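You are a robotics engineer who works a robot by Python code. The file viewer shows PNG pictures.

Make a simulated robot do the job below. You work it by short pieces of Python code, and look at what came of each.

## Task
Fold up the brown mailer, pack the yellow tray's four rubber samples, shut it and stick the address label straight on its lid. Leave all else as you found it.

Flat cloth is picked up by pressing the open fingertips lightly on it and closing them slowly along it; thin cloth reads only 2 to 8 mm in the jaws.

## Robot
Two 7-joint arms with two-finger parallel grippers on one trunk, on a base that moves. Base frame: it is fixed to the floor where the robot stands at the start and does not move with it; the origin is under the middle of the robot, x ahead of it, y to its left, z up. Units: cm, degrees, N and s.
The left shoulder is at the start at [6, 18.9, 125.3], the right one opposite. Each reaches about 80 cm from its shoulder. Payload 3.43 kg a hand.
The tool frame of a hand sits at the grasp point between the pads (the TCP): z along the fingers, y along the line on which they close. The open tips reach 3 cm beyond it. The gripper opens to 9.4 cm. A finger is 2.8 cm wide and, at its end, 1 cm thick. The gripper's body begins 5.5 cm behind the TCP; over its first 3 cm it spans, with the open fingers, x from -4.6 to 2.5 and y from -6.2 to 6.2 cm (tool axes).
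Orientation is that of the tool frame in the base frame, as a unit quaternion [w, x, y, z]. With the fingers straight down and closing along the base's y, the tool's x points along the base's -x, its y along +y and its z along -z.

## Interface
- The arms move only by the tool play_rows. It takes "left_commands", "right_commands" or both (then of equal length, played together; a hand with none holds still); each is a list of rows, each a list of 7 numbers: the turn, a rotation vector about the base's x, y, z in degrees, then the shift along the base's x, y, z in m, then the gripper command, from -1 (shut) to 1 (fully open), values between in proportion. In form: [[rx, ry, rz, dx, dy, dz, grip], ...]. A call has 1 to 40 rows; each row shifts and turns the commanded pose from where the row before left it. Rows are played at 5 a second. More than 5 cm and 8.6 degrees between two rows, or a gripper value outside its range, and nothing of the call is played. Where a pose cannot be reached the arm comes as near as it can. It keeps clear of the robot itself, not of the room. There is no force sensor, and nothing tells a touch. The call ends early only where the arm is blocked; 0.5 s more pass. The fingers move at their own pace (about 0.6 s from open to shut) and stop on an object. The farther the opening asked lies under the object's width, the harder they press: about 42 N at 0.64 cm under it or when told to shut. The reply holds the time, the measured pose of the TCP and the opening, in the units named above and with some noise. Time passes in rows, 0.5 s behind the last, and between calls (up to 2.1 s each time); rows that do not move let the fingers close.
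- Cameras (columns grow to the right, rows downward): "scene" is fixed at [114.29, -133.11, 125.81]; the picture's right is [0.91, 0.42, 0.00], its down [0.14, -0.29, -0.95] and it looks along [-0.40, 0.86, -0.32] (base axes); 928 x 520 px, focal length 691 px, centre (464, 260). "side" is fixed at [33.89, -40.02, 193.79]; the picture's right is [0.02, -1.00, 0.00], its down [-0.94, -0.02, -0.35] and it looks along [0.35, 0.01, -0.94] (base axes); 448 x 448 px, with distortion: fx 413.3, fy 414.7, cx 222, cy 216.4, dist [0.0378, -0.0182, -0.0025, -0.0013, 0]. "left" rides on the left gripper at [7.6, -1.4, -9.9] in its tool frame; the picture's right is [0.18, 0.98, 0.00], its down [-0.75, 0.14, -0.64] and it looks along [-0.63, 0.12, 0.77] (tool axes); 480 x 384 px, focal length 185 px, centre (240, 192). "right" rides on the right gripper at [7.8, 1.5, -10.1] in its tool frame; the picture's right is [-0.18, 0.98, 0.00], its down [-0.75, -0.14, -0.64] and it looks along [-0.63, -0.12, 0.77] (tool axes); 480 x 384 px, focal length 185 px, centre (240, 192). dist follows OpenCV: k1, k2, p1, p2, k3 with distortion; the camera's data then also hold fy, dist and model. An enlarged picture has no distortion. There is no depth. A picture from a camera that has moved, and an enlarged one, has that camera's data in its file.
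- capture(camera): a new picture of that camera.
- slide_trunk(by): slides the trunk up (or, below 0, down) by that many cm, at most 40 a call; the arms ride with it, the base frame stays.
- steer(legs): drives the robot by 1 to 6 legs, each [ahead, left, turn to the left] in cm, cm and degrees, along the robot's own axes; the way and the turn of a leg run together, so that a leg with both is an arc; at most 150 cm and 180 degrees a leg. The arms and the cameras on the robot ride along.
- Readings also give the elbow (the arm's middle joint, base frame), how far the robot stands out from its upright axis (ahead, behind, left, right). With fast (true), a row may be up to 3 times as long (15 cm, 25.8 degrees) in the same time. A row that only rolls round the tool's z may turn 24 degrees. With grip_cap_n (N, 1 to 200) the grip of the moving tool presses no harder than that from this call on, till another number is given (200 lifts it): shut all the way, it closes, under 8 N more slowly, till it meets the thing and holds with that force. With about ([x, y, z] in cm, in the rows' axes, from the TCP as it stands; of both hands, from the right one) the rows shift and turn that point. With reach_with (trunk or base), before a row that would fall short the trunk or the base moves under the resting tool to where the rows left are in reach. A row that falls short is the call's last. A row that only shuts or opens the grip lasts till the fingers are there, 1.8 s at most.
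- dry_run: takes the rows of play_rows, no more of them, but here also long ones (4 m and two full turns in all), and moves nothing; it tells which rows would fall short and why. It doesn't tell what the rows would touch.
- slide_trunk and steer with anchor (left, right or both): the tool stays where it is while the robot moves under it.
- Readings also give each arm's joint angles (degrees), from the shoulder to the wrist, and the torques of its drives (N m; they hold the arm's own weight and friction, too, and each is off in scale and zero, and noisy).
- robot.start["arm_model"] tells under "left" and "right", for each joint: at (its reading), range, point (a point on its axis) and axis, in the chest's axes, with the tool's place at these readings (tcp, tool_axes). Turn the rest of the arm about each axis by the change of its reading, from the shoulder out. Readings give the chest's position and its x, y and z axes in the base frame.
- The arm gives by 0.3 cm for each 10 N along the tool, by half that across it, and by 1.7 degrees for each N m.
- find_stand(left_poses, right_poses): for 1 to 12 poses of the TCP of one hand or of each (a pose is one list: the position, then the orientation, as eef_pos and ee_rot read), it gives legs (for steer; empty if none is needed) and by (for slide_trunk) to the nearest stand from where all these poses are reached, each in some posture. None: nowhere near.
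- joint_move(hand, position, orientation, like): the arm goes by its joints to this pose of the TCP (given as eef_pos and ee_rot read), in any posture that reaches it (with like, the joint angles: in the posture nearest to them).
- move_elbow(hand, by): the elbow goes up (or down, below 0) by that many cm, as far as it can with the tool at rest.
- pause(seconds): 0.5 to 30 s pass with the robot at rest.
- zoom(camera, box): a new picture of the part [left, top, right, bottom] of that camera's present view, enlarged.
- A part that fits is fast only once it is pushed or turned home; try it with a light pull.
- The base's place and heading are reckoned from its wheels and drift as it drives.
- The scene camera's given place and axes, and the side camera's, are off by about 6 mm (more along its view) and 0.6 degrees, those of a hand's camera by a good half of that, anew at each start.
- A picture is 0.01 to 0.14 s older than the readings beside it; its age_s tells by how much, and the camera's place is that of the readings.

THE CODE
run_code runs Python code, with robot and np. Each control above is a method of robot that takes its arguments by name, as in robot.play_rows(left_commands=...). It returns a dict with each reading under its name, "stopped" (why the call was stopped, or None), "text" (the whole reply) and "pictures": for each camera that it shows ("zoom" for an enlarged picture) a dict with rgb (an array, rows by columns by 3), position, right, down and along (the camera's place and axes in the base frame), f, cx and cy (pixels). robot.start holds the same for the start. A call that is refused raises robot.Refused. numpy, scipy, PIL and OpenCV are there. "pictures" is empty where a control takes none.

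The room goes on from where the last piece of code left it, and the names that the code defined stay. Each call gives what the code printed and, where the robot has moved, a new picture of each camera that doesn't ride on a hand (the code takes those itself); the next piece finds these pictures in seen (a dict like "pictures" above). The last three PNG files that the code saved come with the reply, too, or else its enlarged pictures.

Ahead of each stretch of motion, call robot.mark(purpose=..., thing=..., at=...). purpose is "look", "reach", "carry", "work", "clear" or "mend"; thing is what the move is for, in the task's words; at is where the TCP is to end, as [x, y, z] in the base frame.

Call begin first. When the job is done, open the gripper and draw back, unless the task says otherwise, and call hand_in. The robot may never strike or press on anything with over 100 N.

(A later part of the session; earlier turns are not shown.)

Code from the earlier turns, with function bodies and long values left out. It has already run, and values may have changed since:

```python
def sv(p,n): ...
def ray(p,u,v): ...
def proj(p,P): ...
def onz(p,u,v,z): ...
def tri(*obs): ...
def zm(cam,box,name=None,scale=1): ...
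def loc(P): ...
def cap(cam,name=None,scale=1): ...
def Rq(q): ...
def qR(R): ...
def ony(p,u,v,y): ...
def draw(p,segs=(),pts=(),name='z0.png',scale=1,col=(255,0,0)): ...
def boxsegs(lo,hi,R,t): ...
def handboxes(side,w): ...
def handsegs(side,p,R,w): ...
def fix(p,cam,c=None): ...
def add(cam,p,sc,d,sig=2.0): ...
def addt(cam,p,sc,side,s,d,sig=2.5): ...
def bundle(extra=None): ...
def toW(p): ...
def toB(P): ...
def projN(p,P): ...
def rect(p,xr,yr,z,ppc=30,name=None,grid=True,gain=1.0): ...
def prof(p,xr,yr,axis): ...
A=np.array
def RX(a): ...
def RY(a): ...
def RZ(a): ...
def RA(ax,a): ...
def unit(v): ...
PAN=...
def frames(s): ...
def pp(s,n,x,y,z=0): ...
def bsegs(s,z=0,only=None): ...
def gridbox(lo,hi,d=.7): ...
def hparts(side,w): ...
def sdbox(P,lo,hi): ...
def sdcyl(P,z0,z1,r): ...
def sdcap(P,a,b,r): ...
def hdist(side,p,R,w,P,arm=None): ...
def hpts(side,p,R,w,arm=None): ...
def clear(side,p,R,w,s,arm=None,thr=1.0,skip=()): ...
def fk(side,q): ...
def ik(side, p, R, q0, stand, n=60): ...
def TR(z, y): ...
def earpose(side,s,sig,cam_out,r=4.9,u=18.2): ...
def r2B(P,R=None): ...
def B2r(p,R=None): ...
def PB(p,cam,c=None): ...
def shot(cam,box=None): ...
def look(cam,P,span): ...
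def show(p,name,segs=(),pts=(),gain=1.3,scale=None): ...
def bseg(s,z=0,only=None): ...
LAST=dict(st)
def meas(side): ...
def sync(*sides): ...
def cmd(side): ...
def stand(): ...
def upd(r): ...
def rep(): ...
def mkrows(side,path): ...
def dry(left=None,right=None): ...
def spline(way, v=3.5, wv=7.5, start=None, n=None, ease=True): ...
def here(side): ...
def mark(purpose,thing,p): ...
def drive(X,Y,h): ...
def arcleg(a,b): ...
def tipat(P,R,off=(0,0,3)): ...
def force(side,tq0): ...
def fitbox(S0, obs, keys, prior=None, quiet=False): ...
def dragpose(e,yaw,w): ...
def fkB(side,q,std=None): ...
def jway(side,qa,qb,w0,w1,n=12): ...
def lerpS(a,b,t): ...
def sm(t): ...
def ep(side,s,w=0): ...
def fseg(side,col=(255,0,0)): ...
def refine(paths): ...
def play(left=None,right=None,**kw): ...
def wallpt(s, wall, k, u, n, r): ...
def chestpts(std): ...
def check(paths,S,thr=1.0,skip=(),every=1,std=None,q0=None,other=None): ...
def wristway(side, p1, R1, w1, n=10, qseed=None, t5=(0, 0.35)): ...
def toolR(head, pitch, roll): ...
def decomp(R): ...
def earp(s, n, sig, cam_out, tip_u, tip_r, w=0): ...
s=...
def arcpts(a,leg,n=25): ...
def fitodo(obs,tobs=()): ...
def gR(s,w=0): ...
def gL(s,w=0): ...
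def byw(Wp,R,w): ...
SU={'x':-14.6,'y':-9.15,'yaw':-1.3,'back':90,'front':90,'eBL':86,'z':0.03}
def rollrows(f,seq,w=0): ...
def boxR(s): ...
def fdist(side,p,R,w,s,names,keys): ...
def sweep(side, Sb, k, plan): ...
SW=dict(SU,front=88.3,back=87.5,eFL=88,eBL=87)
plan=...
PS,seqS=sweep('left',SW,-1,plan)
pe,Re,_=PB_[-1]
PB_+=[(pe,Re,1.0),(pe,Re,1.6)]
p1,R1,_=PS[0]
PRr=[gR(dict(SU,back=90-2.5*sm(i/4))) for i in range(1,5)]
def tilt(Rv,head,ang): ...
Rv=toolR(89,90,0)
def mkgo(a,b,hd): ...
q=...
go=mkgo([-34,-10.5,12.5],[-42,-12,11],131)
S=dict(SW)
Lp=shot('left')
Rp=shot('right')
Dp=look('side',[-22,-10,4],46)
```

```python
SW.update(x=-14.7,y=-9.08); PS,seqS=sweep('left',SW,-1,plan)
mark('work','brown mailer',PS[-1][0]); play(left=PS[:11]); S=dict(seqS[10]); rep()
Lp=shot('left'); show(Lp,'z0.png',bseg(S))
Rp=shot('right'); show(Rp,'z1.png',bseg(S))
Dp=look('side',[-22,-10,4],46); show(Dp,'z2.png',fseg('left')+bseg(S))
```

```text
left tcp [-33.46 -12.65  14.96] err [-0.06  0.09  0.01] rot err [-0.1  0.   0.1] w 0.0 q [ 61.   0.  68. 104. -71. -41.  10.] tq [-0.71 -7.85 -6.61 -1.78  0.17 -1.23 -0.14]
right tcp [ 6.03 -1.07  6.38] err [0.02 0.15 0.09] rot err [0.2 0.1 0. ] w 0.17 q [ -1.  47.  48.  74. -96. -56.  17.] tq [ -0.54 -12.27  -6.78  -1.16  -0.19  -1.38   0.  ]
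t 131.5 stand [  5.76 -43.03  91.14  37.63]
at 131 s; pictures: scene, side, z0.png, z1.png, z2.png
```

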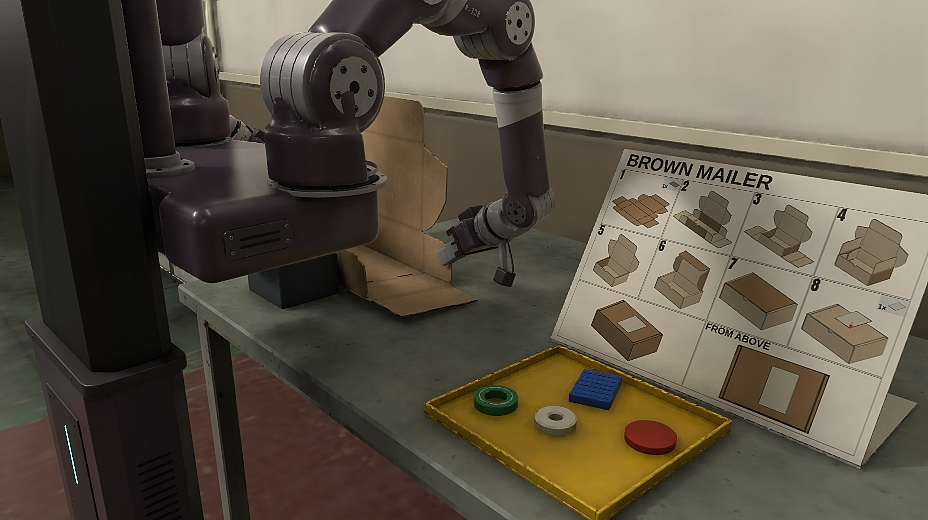

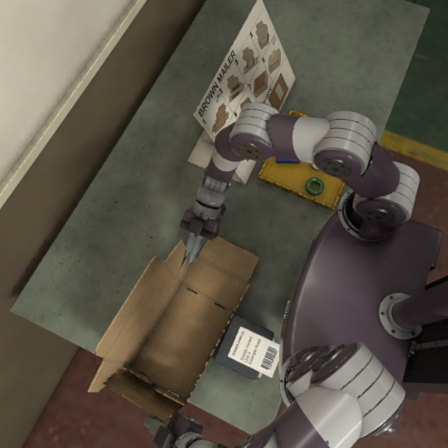

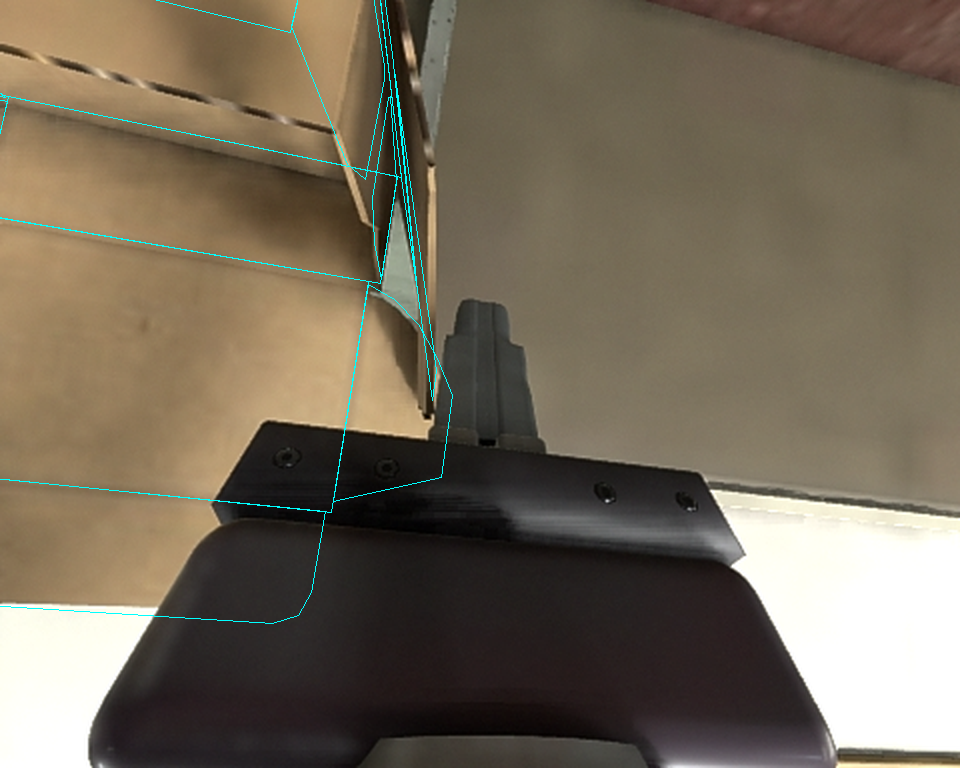

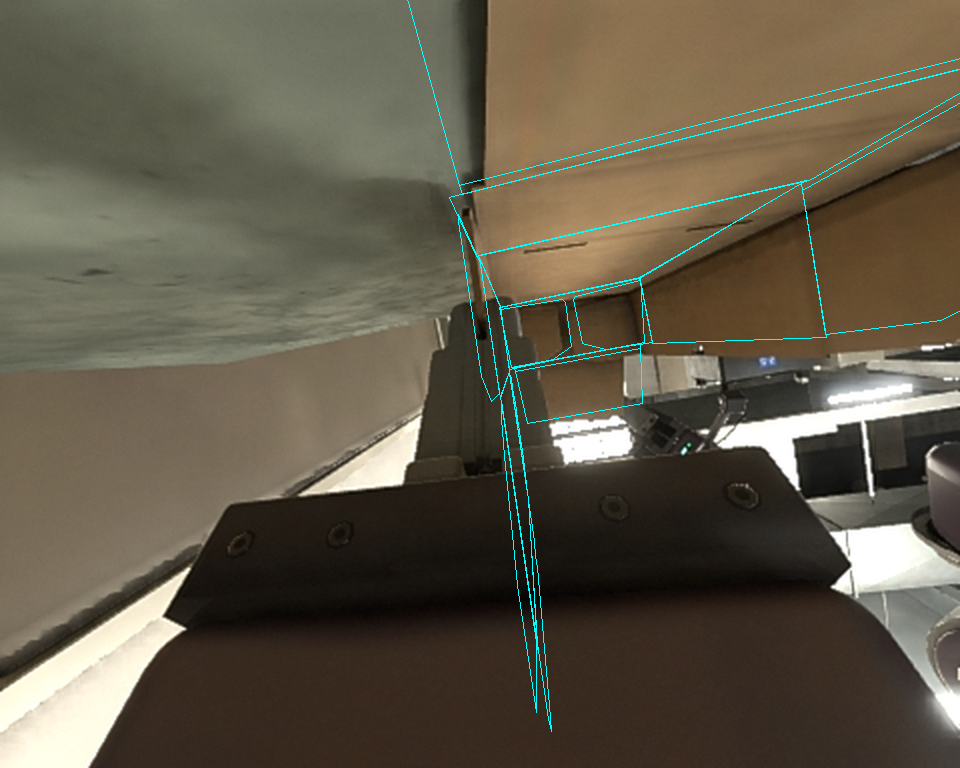

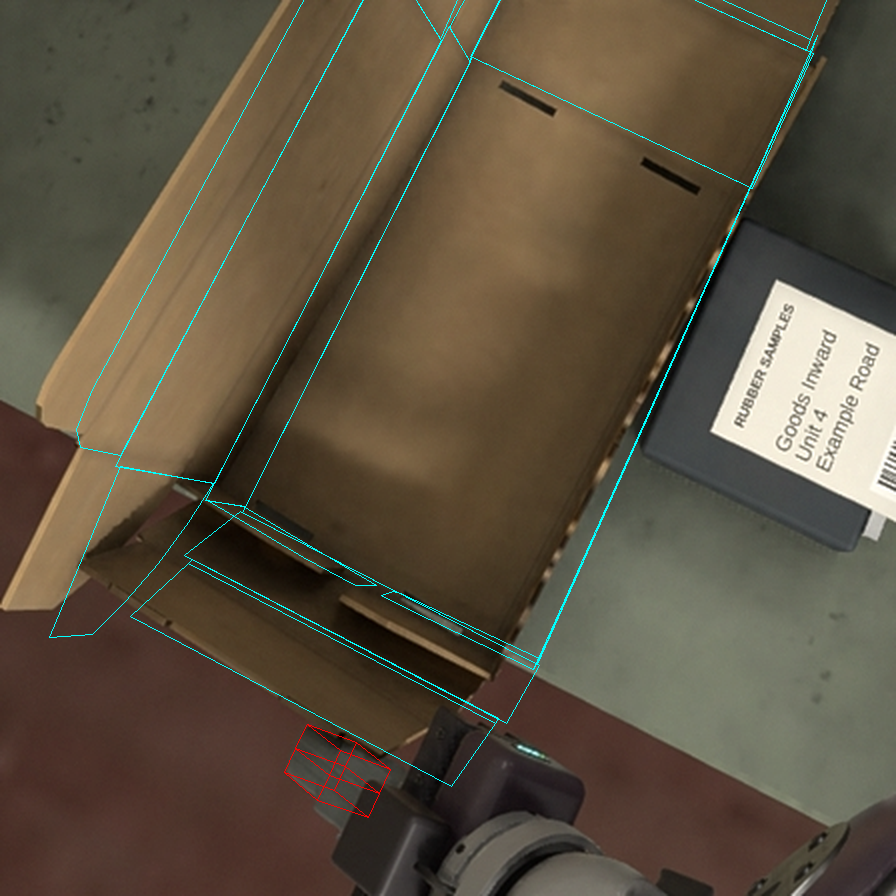

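```python
def frames(s):
    F={}
    for n,(poly,par,hp,ax) in PAN.items():
        if par is None:
            Q=RX(-s.get('roll',0))@RY(s.get('pitch',0)); h=A([12.22,8.13,0]); Rz=RZ(s.get('yaw',0))
            F[n]=(Rz@Q,A([s.get('x',0),s.get('y',0),s.get('z',0)+.15])+Rz@(h-Q@h)); continue
        R,t=F[par]; a=s.get(n,0)
        if n in('sL','iL','sR','iR') and 'g'+n[1] in s: a=s['g'+n[1]]/2
        Q=RA(ax,a); h=A([hp[0],hp[1],0.]); F[n]=(R@Q,t+R@(h-Q@h))
    return F
Sm=fitbox(dict(S,gL=15,roll=3,pitch=0,oL=62),[(Dp,2,{('base',11.9,4.32):(527,98),('base',11.9,-4.32):(670,175),('base',-11.9,-4.32):(431,616),('base',-11.9,4.32):(283,521),('front',-12.22,-15.85,0):(493,678),('eFL',-19.95,-14.12,0):(340,600),('dL',-18.3,28.7,0):(3,607),('eFR',19.95,-14.12,0):(823,60),('iL',-28.6,7.55,0):(84,555),('iL',-28.6,-7.55,0):(385,752)}),
 (Lp,2,{('front',-12.22,-15.85,0):(335,131),('oL',-20.37,-8.25,0):(431,164),('iL',-28.6,-7.55,0):(428,414),('eFL',-17.42,-15.35,0):(364,222),('lid',-11.42,15.95,0):(368,291)}),
 (Rp,2,{('base',11.9,4.32):(556,247),('base',11.9,-4.32):(719,226),('oR',20.37,8.25):(472,189)})],['x','y','yaw','roll','pitch','back','front','eFL','oL','gL','lid','dL'],prior={'lid':(-1.5,1),'dL':(0,2)})
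show(Lp,'z0.png',bseg(Sm)); show(Dp,'z1.png',bseg(Sm)); Sp=look('scene',[-3,-8,5],40); show(Sp,'z2.png',bseg(Sm))
```

```text
{'x': -15.09, 'y': -8.26, 'yaw': -5.55, 'roll': 3.38, 'pitch': 0.38, 'back': 91.49, 'front': 82.79, 'eFL': 85.09, 'oL': 72.02, 'gL': 10.57, 'lid': -1.48, 'dL': 0.03} res [ 0.25  0.08  0.22  0.19  0.06 -0.1   0.04 -0.02 -0.02 -0.03  0.   -0.11  0.11 -0.29  0.17 -0.09  0.01  0.07 -0.    0.01  0.1  -0.09  0.02  0.05 -0.08  0.16
  0.3  -0.06  0.03 -0.01 -0.27  0.22 -0.42  0.08 -0.02  0.16  0.    0.  ]
at 131 s; pictures: z0.png, z1.png, z2.png
```

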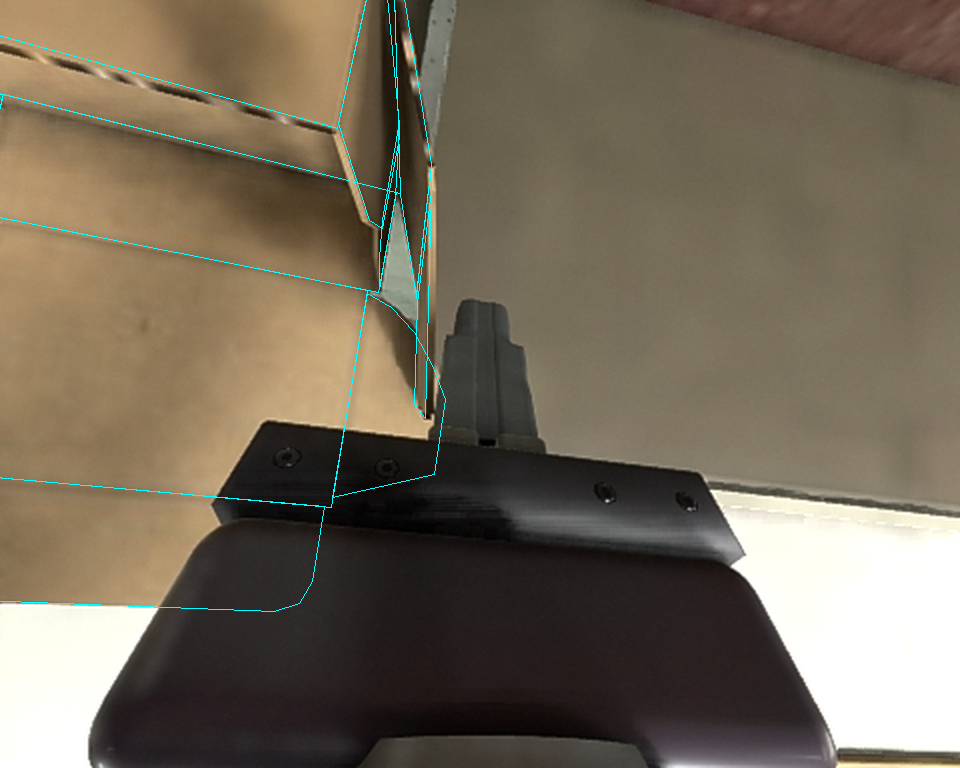

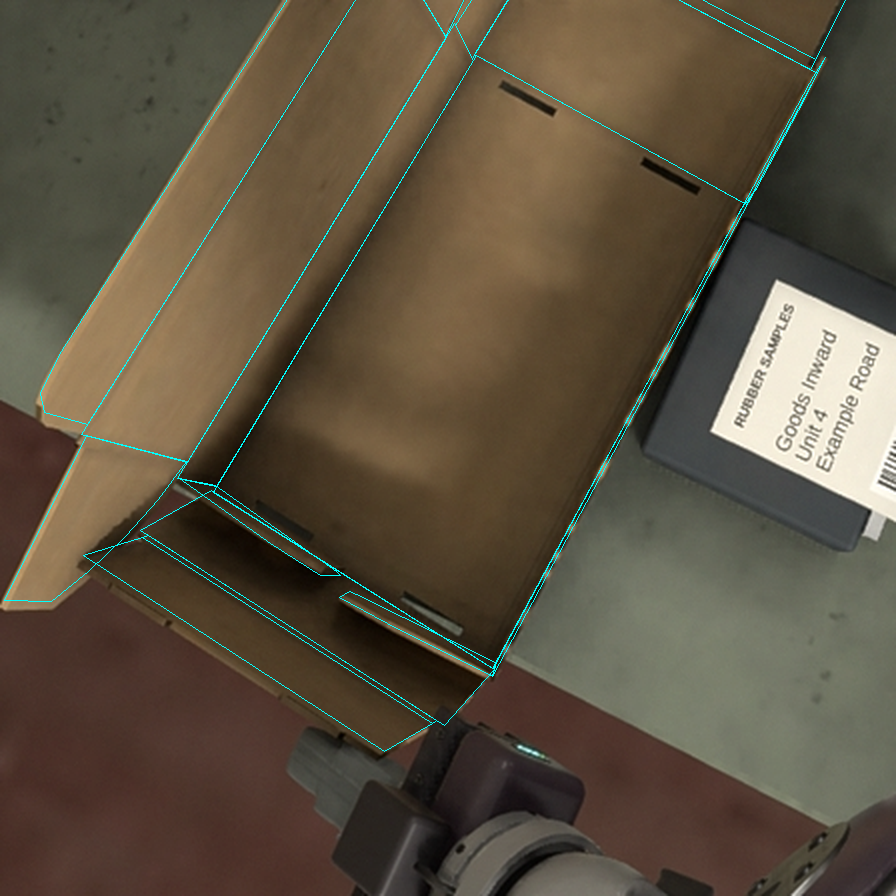

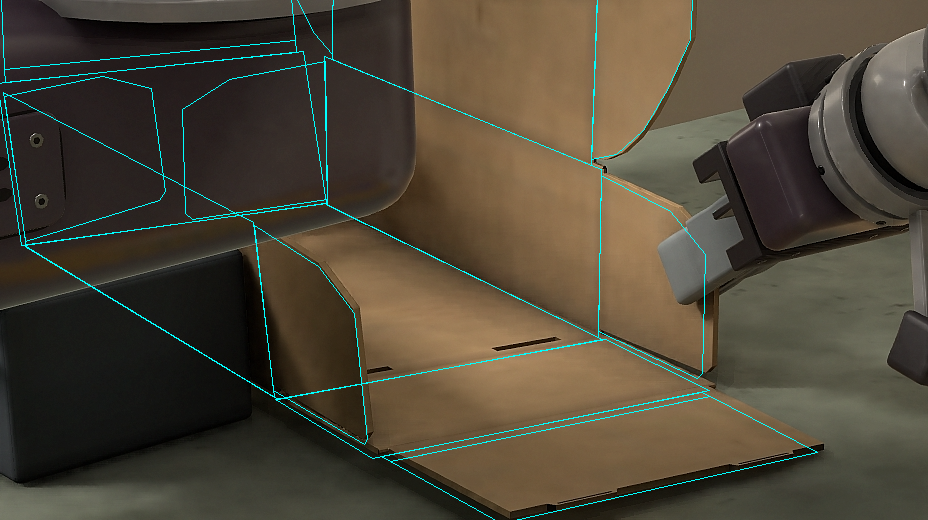

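```python
SW2=dict(SW,back=89.5,front=89,x=-14.7,y=-9.1)
plan2=[(79,0,53,5.0,-1.9,0),(84,0,60,5.1,-2.0,0),(88,2,67,5.2,-2.3,0),(90,10,73,5.4,-2.6,0),(90,24,75,5.5,-2.8,1.5),(90,39,75,5.6,-2.8,3.5),(90,55,75,5.6,-2.6,5.5),(90,70,75,5.6,-2.2,6.8),(90,87,75,5.6,-1.7,7.0),
 (90,104,75,5.6,-1.2,None),(90,120,75,5.6,-.8,None),(90,135,75,5.7,-.4,None),(90,148,75,5.8,0,None),(90,159,75,5.9,0,None),(90,168,75,6,0,None)]
PS,seqS=sweep('left',SW2,-1,plan2); PRr=[gR(dict(SU,back=87.5+2*sm(i/4))) for i in range(1,5)]
print(cmd('left')[0],A([[*p,w] for p,R,w in PS]).round(1).tolist())
check({'left':PS,'right':PRr},seqS,thr=.1,skip=('eBR','iL')); r=dry(left=PS)
play(left=PS[:7],right=PRr); S=dict(seqS[6]); rep()
Lp=shot('left'); show(Lp,'z0.png',bseg(S))
Rp=shot('right'); show(Rp,'z1.png',bseg(S))
Dp=look('side',[-18,-10,4],42); show(Dp,'z2.png',fseg('left')+bseg(S))
```

```text
[-33.4  -12.74  14.95] [[-32.0, -12.4, 15.5, 0.0], [-30.6, -12.2, 16.1, 0.0], [-29.2, -12.2, 16.6, 0.0], [-27.5, -12.3, 16.9, 0.0], [-26.8, -12.4, 16.8, 1.5], [-26.4, -12.4, 16.3, 3.5], [-26.0, -12.2, 15.2, 5.5], [-25.8, -11.8, 13.8, 6.8], [-25.3, -11.3, 12.1, 7.0], [-24.9, -10.8, 10.5, 6.4], [-25.1, -10.4, 8.9, 5.8], [-25.2, -10.0, 7.7, 5.2], [-25.6, -9.6, 6.5, 4.2], [-26.0, -9.6, 5.8, 3.3], [-26.4, -9.6, 5.3, 2.4]]
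n 15 end q {'left': [29.0, 25.0, 52.0, 104.0, -30.0, -16.0, -2.0], 'right': [-1.0, 50.0, 40.0, 82.0, -92.0, -55.0, 10.0]}
dry: every row is in reach
left tcp [-25.89 -12.19  15.08] err [ 0.14  0.03 -0.09] rot err [-0.5 -0.  -0.1] w 5.5 q [ 31.   5.  44. 120. -73.  -8.  40.] tq [-0.73 -8.   -6.09 -2.38  0.27 -0.96 -0.07]
right tcp [ 6.1  -1.45  6.38] err [ 0.09 -0.01  0.08] rot err [ 0.4 -0.3 -0.3] w 0.17 q [ -2.  45.  49.  75. -93. -55.  13.] tq [ -0.77 -11.79  -6.84  -1.21  -0.32  -1.67   0.01]
t 133.2 stand [  5.73 -43.21  91.14  37.66]
at 133 s; pictures: scene, side, z0.png, z1.png, z2.png
```

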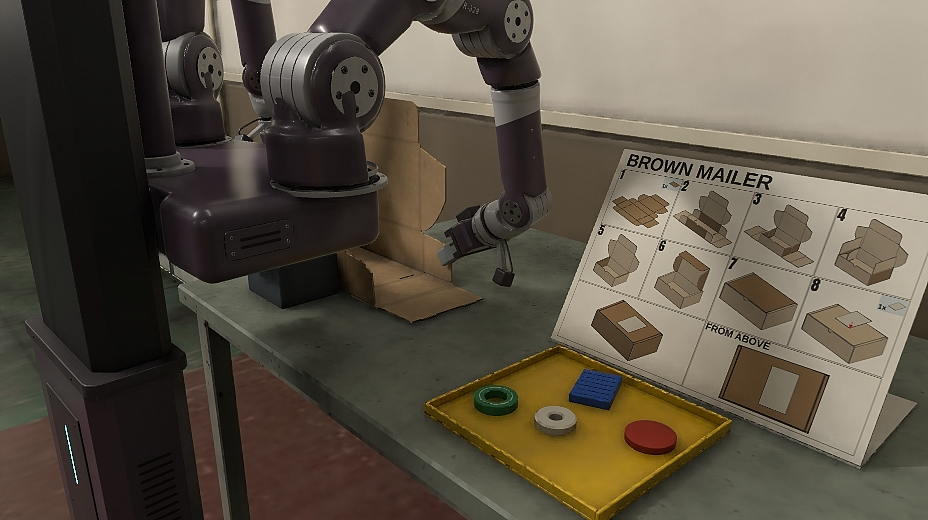

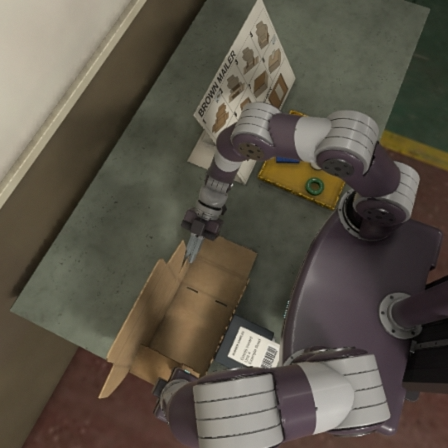

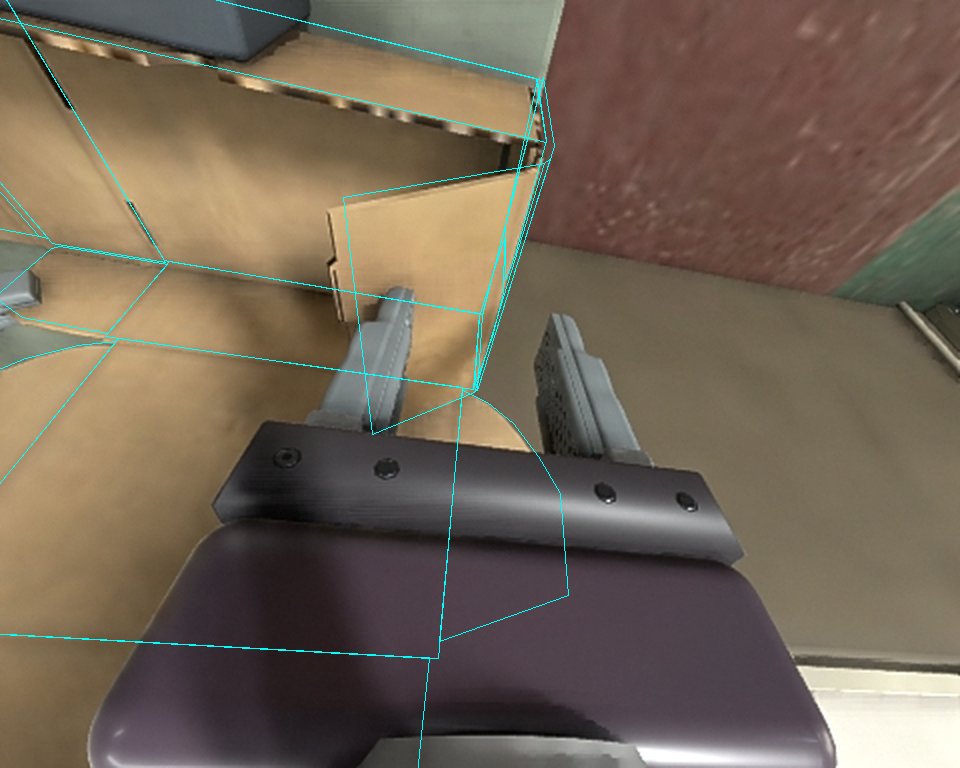

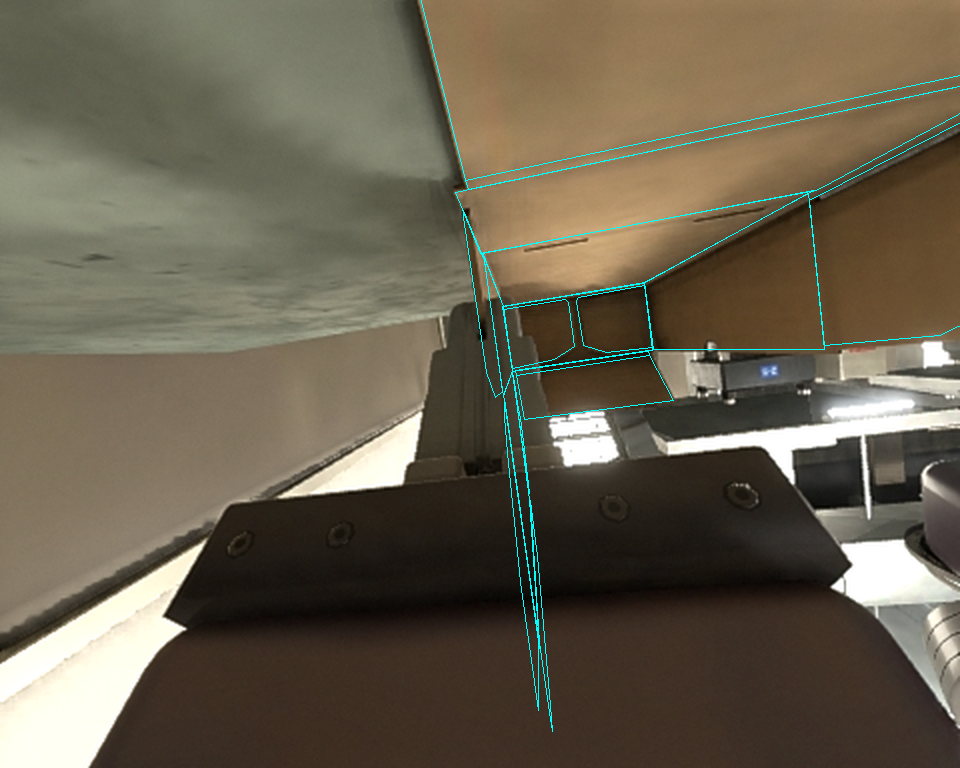

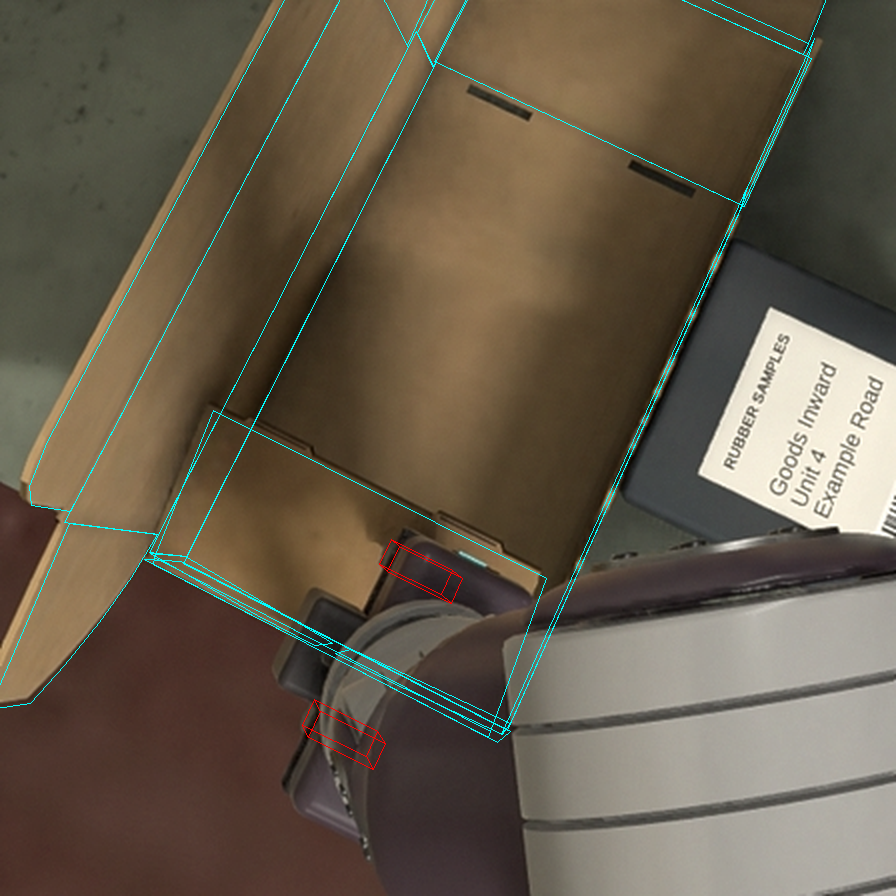

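```python
import inspect
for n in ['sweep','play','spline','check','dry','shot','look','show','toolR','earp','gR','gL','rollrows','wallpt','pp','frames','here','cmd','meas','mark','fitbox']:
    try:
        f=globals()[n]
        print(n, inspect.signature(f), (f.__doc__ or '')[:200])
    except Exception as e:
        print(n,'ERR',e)
print(plan2)
print(SW2)
print(len(PS))
for p in PS: print(np.round(p[0],2), np.round(decomp(p[1]),1), round(p[2],2))
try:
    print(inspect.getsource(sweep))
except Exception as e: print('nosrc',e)
```

```text
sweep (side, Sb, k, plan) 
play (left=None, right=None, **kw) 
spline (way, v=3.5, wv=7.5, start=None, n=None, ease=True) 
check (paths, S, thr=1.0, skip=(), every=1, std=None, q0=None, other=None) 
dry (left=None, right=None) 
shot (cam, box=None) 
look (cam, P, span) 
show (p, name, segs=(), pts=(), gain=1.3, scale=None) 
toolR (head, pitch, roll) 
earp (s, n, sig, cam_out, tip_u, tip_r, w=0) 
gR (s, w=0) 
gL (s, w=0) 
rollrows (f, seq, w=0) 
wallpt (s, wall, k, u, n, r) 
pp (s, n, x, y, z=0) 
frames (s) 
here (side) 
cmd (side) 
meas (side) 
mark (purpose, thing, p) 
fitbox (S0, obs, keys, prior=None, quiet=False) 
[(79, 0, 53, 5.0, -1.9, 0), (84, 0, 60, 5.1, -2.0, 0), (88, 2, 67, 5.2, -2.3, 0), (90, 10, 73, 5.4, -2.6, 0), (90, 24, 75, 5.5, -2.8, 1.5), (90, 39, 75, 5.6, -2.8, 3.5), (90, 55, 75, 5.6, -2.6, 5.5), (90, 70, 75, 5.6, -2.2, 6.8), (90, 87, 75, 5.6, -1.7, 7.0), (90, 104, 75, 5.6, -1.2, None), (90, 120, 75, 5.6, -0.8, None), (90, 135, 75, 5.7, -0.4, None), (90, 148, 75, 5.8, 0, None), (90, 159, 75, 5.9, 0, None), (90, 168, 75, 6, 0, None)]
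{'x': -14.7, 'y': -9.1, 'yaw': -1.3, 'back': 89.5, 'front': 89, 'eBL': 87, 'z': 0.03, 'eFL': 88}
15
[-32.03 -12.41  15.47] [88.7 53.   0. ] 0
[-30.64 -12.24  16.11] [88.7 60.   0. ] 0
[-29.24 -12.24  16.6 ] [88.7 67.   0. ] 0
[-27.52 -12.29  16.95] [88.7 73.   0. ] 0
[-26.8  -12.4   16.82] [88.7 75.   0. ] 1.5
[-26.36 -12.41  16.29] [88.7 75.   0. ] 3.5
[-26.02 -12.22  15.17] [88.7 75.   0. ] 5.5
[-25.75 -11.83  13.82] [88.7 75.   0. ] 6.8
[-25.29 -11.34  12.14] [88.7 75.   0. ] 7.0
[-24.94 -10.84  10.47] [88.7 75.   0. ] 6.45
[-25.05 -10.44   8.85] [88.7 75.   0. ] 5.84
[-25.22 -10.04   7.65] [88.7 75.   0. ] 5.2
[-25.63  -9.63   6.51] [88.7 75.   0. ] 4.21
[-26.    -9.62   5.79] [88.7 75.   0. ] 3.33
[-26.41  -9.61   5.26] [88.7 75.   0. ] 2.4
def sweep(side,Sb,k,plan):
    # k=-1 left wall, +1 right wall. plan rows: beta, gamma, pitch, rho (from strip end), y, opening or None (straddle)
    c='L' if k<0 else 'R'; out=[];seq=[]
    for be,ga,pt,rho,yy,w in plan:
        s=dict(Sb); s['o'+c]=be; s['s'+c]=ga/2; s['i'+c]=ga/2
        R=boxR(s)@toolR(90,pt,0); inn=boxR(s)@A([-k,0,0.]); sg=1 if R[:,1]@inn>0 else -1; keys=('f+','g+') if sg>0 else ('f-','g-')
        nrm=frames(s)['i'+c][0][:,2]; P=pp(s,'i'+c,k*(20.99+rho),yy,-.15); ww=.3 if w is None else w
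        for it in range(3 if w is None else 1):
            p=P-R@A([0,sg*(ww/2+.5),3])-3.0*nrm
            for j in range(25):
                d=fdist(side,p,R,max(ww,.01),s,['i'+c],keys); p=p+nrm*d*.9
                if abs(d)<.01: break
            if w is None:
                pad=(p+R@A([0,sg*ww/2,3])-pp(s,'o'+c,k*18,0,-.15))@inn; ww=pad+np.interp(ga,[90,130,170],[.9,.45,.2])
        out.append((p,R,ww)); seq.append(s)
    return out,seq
at 133 s; pictures: none, as the robot has not moved
```

```python
Snow=dict(SW2,oL=90,sL=28,iL=28)
a=look('side',A([-10,-9,5.]),50); show(a,'z0.png')
b=shot('left'); show(b,'z1.png')
c=shot('right'); show(c,'z2.png')
print(here('left')[0],here('right')[0])
```

```text
[-26.02 -12.22  15.17] [ 6.01 -1.43  6.3 ]
at 133 s; pictures: z0.png, z1.png, z2.png
```

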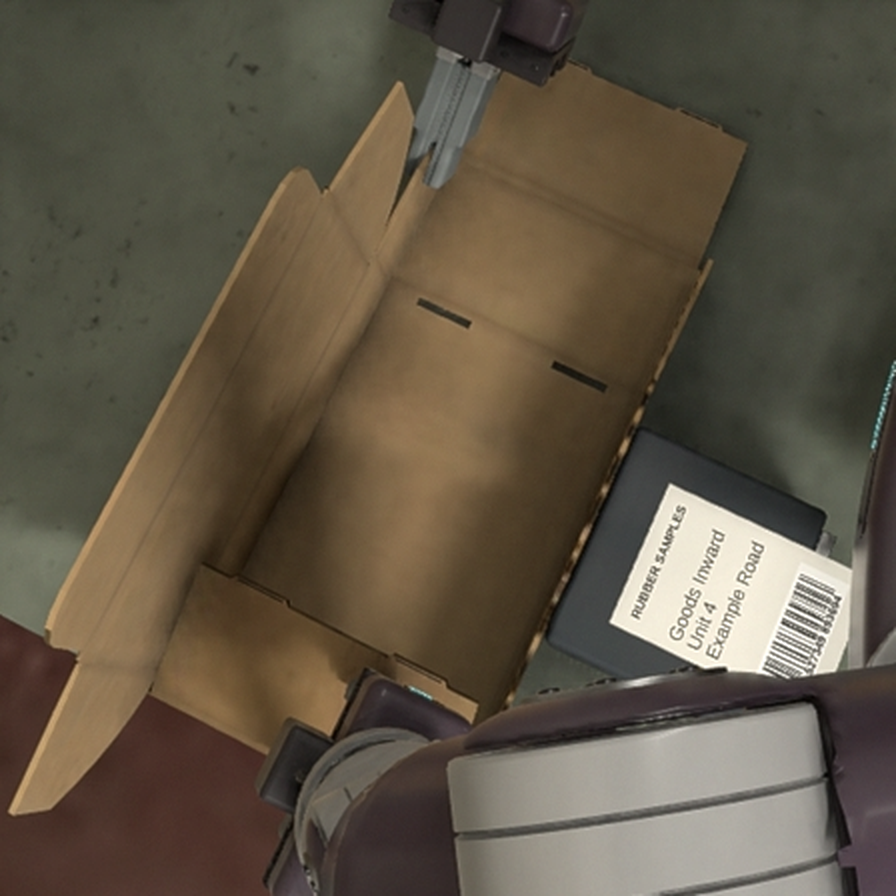

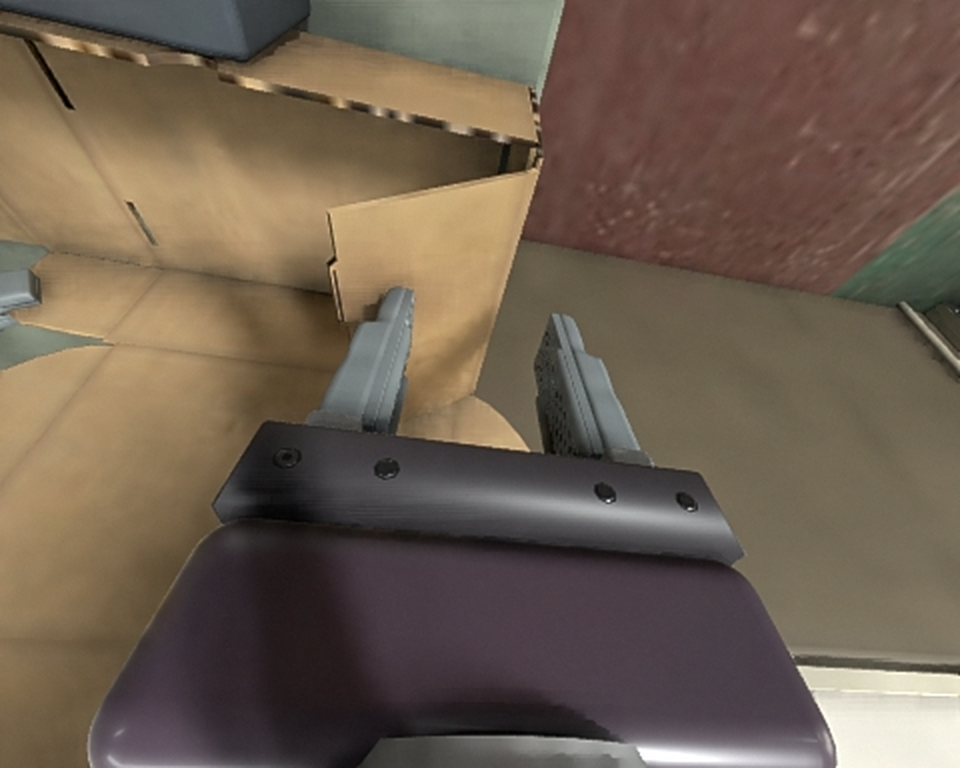

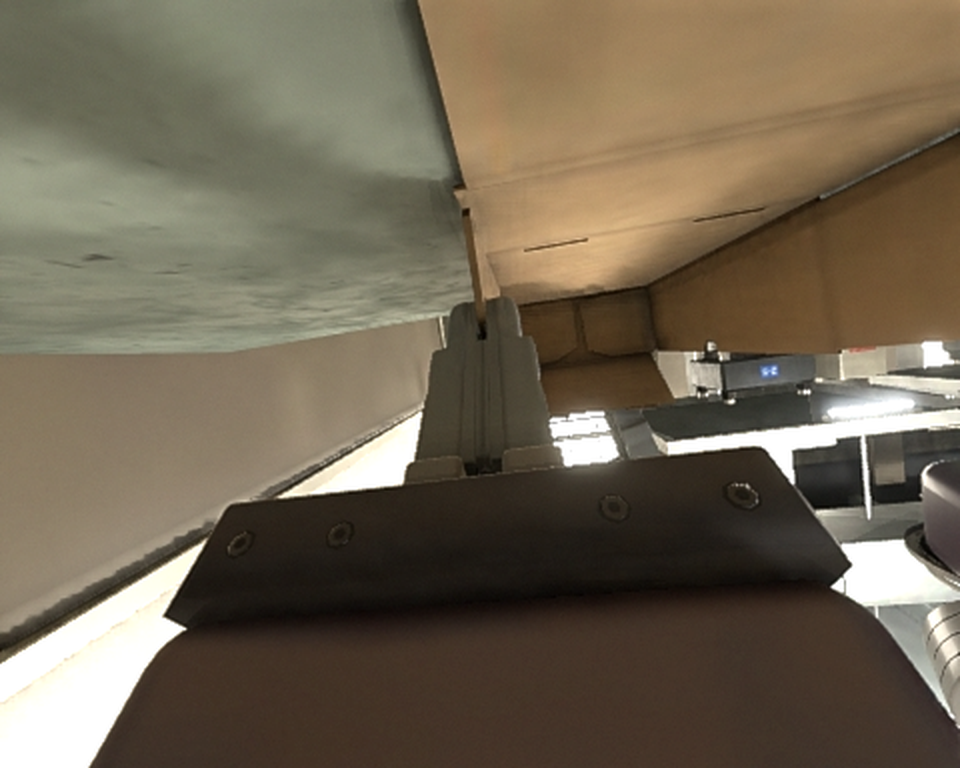

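```python
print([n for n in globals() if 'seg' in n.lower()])
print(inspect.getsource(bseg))
P7=[(p+A([.15,0,0]),R,w) for p,R,w in PS[7:]]
check({'left':P7},seqS[7:],thr=0.6,skip=('iL','sL','oL'))
mark('work','left side wall of the mailer',P7[-1][0])
play(left=P7[:6])
s=seqS[12]
a=look('side',A([-22,-9,4.]),35); show(a,'z0.png',bseg(s))
b=shot('left'); show(b,'z1.png',bseg(s))
c=shot('right',[220,100,400,244]); show(c,'z2.png',bseg(s))
```

```text
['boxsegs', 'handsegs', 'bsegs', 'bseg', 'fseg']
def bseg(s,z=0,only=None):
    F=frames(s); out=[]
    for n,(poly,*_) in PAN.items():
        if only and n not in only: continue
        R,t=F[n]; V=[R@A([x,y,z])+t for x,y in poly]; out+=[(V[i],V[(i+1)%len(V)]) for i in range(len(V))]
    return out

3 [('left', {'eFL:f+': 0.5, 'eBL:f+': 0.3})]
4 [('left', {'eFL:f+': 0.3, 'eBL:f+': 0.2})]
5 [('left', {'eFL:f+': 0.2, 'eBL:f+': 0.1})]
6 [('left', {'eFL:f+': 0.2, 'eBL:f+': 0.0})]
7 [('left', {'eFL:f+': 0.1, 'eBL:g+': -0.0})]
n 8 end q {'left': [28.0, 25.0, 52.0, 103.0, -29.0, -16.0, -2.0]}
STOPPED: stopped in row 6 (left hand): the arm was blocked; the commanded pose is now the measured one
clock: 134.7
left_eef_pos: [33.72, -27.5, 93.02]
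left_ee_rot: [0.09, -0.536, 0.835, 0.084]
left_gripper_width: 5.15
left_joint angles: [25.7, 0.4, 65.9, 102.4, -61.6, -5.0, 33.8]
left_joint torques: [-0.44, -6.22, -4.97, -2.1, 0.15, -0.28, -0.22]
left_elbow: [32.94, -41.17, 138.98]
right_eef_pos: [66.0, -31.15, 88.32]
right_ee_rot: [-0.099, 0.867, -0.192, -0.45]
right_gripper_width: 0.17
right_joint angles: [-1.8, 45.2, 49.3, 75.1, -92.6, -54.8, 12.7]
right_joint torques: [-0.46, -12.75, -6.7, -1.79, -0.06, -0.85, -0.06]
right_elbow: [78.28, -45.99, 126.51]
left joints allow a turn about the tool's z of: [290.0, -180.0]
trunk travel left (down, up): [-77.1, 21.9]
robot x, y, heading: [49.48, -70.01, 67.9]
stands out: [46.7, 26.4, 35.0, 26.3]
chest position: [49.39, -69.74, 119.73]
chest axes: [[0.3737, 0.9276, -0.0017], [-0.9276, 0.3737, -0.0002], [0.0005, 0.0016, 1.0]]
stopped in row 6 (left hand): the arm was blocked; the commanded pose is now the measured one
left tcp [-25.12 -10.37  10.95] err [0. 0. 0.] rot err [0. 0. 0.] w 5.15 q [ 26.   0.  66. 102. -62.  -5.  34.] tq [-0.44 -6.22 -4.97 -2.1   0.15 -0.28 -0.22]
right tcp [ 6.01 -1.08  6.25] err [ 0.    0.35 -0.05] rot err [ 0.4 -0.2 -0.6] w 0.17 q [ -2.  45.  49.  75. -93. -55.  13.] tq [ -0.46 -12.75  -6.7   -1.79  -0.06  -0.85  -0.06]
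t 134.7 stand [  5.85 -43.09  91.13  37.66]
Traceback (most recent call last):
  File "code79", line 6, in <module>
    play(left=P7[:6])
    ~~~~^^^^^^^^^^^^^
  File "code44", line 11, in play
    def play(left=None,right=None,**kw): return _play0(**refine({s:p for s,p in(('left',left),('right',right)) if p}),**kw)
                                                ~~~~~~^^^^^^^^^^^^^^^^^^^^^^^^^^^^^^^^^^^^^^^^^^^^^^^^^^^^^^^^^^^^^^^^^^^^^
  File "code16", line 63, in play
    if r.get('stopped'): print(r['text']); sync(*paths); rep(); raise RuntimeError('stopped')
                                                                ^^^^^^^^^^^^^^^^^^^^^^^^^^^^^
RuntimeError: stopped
at 135 s; pictures: scene, side
```

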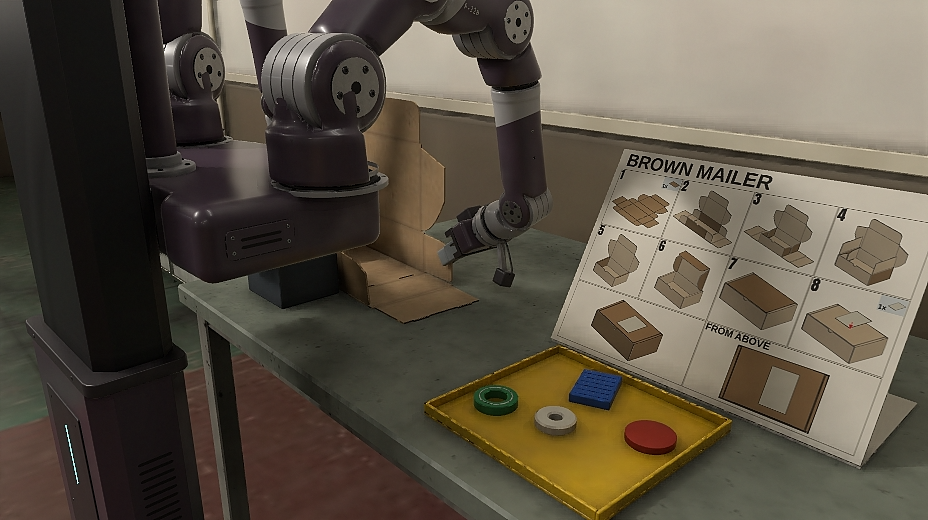

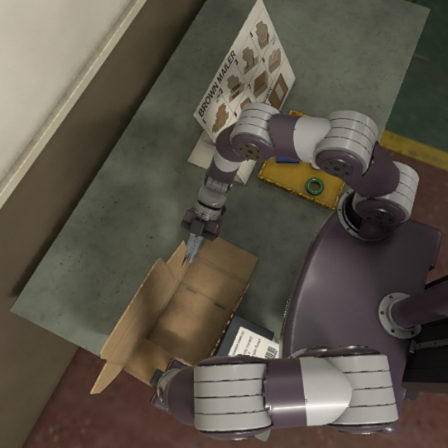

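```python
s=seqS[9]
a=look('side',A([-22,-9,4.]),35); show(a,'z0.png')
b=shot('left'); show(b,'z1.png')
c=shot('right',[240,120,360,216]); show(c,'z2.png',gain=2)
print(here('left')[0],decomp(here('left')[1]))
```

```text
[-25.12 -10.37  10.95] (np.float64(98.79040726916136), np.float64(75.85448998847218), np.float64(10.328004515450026))
at 135 s; pictures: z0.png, z1.png, z2.png
```

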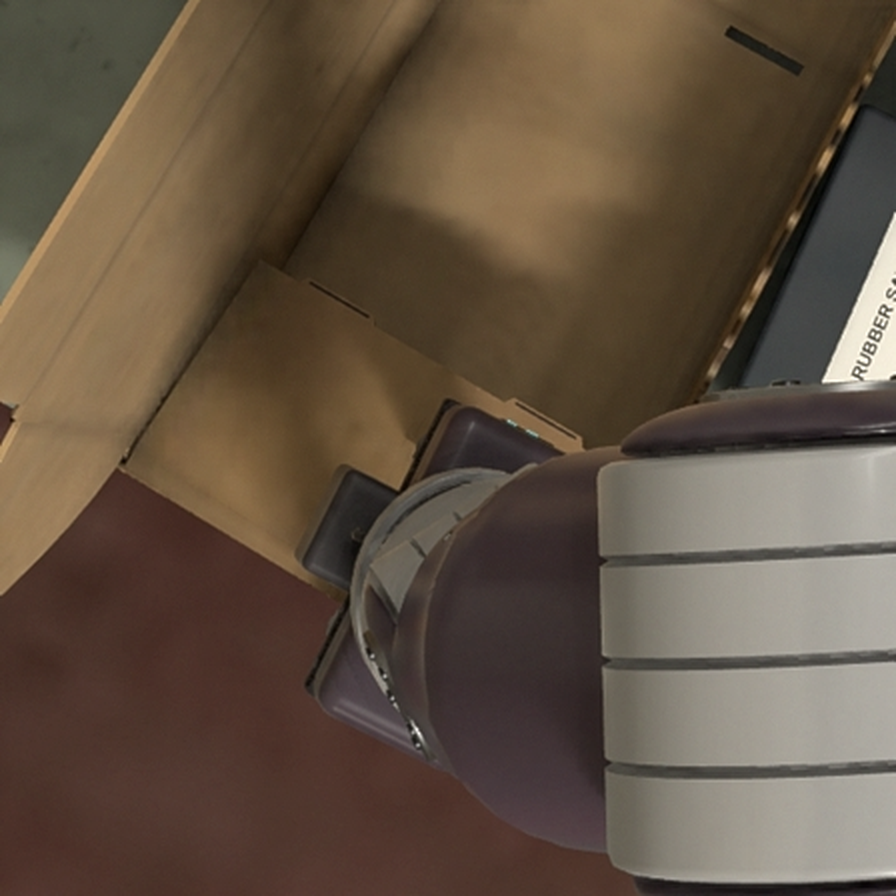

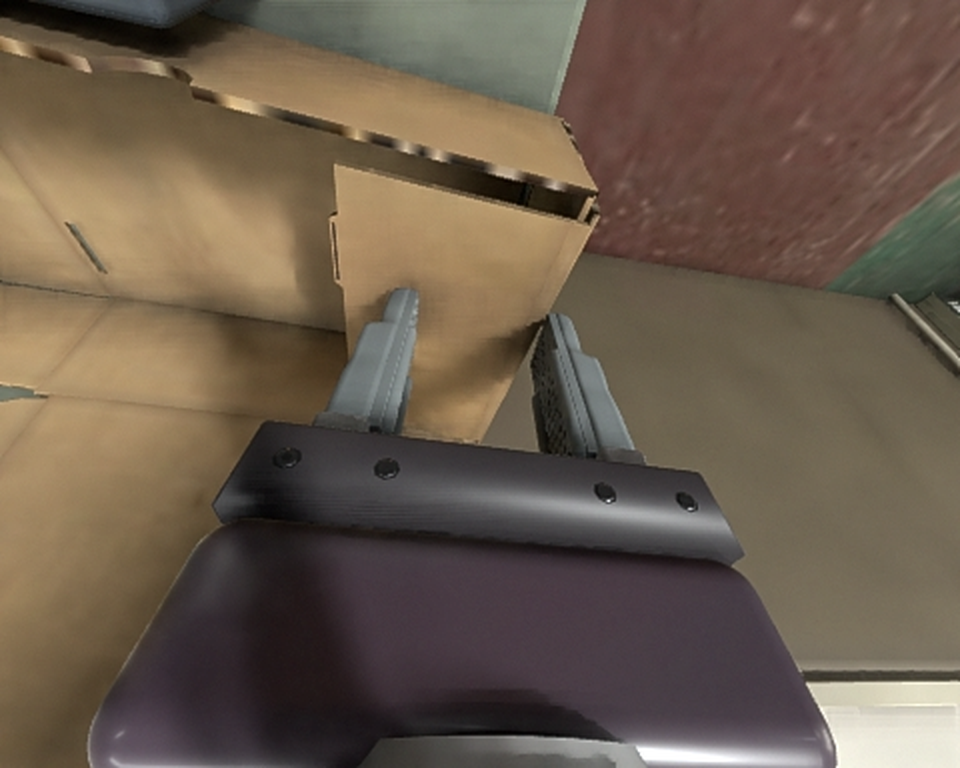

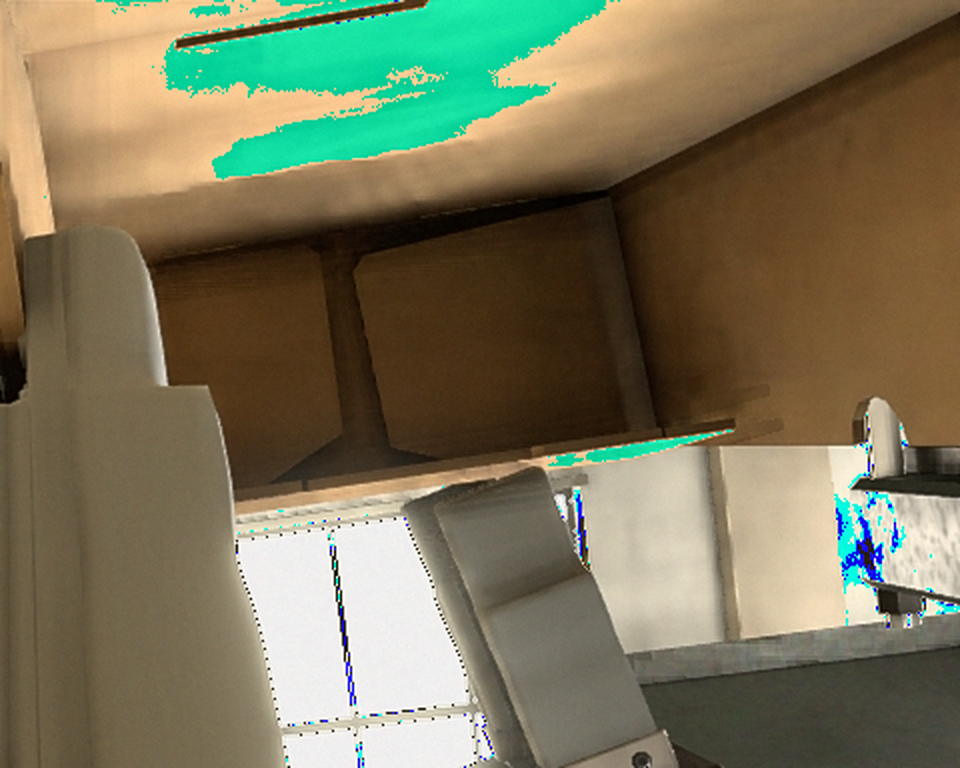

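```python
print(PAN['iL'][0],PAN['oL'][0],PAN['sL'][0],PAN['eFL'][0])
b=shot('left'); a=look('side',A([-22,-9,4.]),35)
s=dict(SW2,oL=90,gL=92)
show(b,'z0.png',bseg(s,.15)+bseg(s,-.15))
b2=shot('left',[200,60,320,156]); show(b2,'z1.png')
show(a,'z2.png',bseg(s))
print(rep())
```

```text
[(-20.99, -7.82), (-28.6, -7.55), (-28.6, 7.55), (-20.99, 7.82)] [(-12.53, -8.25), (-20.37, -8.25), (-20.37, 8.25), (-12.53, 8.25)] [(-20.37, -7.82), (-20.99, -7.82), (-20.99, 7.82), (-20.37, 7.82)] [(-12.22, -8.45), (-19.6, -8.45), (-19.95, -8.8), (-19.95, -14.12), (-17.42, -15.35), (-12.22, -15.68)]
left tcp [-25.12 -10.37  10.95] err [0. 0. 0.] rot err [0. 0. 0.] w 5.15 q [ 26.   0.  66. 102. -62.  -5.  34.] tq [-0.44 -6.22 -4.97 -2.1   0.15 -0.28 -0.22]
right tcp [ 6.01 -1.08  6.25] err [ 0.    0.35 -0.05] rot err [ 0.4 -0.2 -0.6] w 0.17 q [ -2.  45.  49.  75. -93. -55.  13.] tq [ -0.46 -12.75  -6.7   -1.79  -0.06  -0.85  -0.06]
t 134.7 stand [  5.85 -43.09  91.13  37.66]
None
at 135 s; pictures: z0.png, z1.png, z2.png
```

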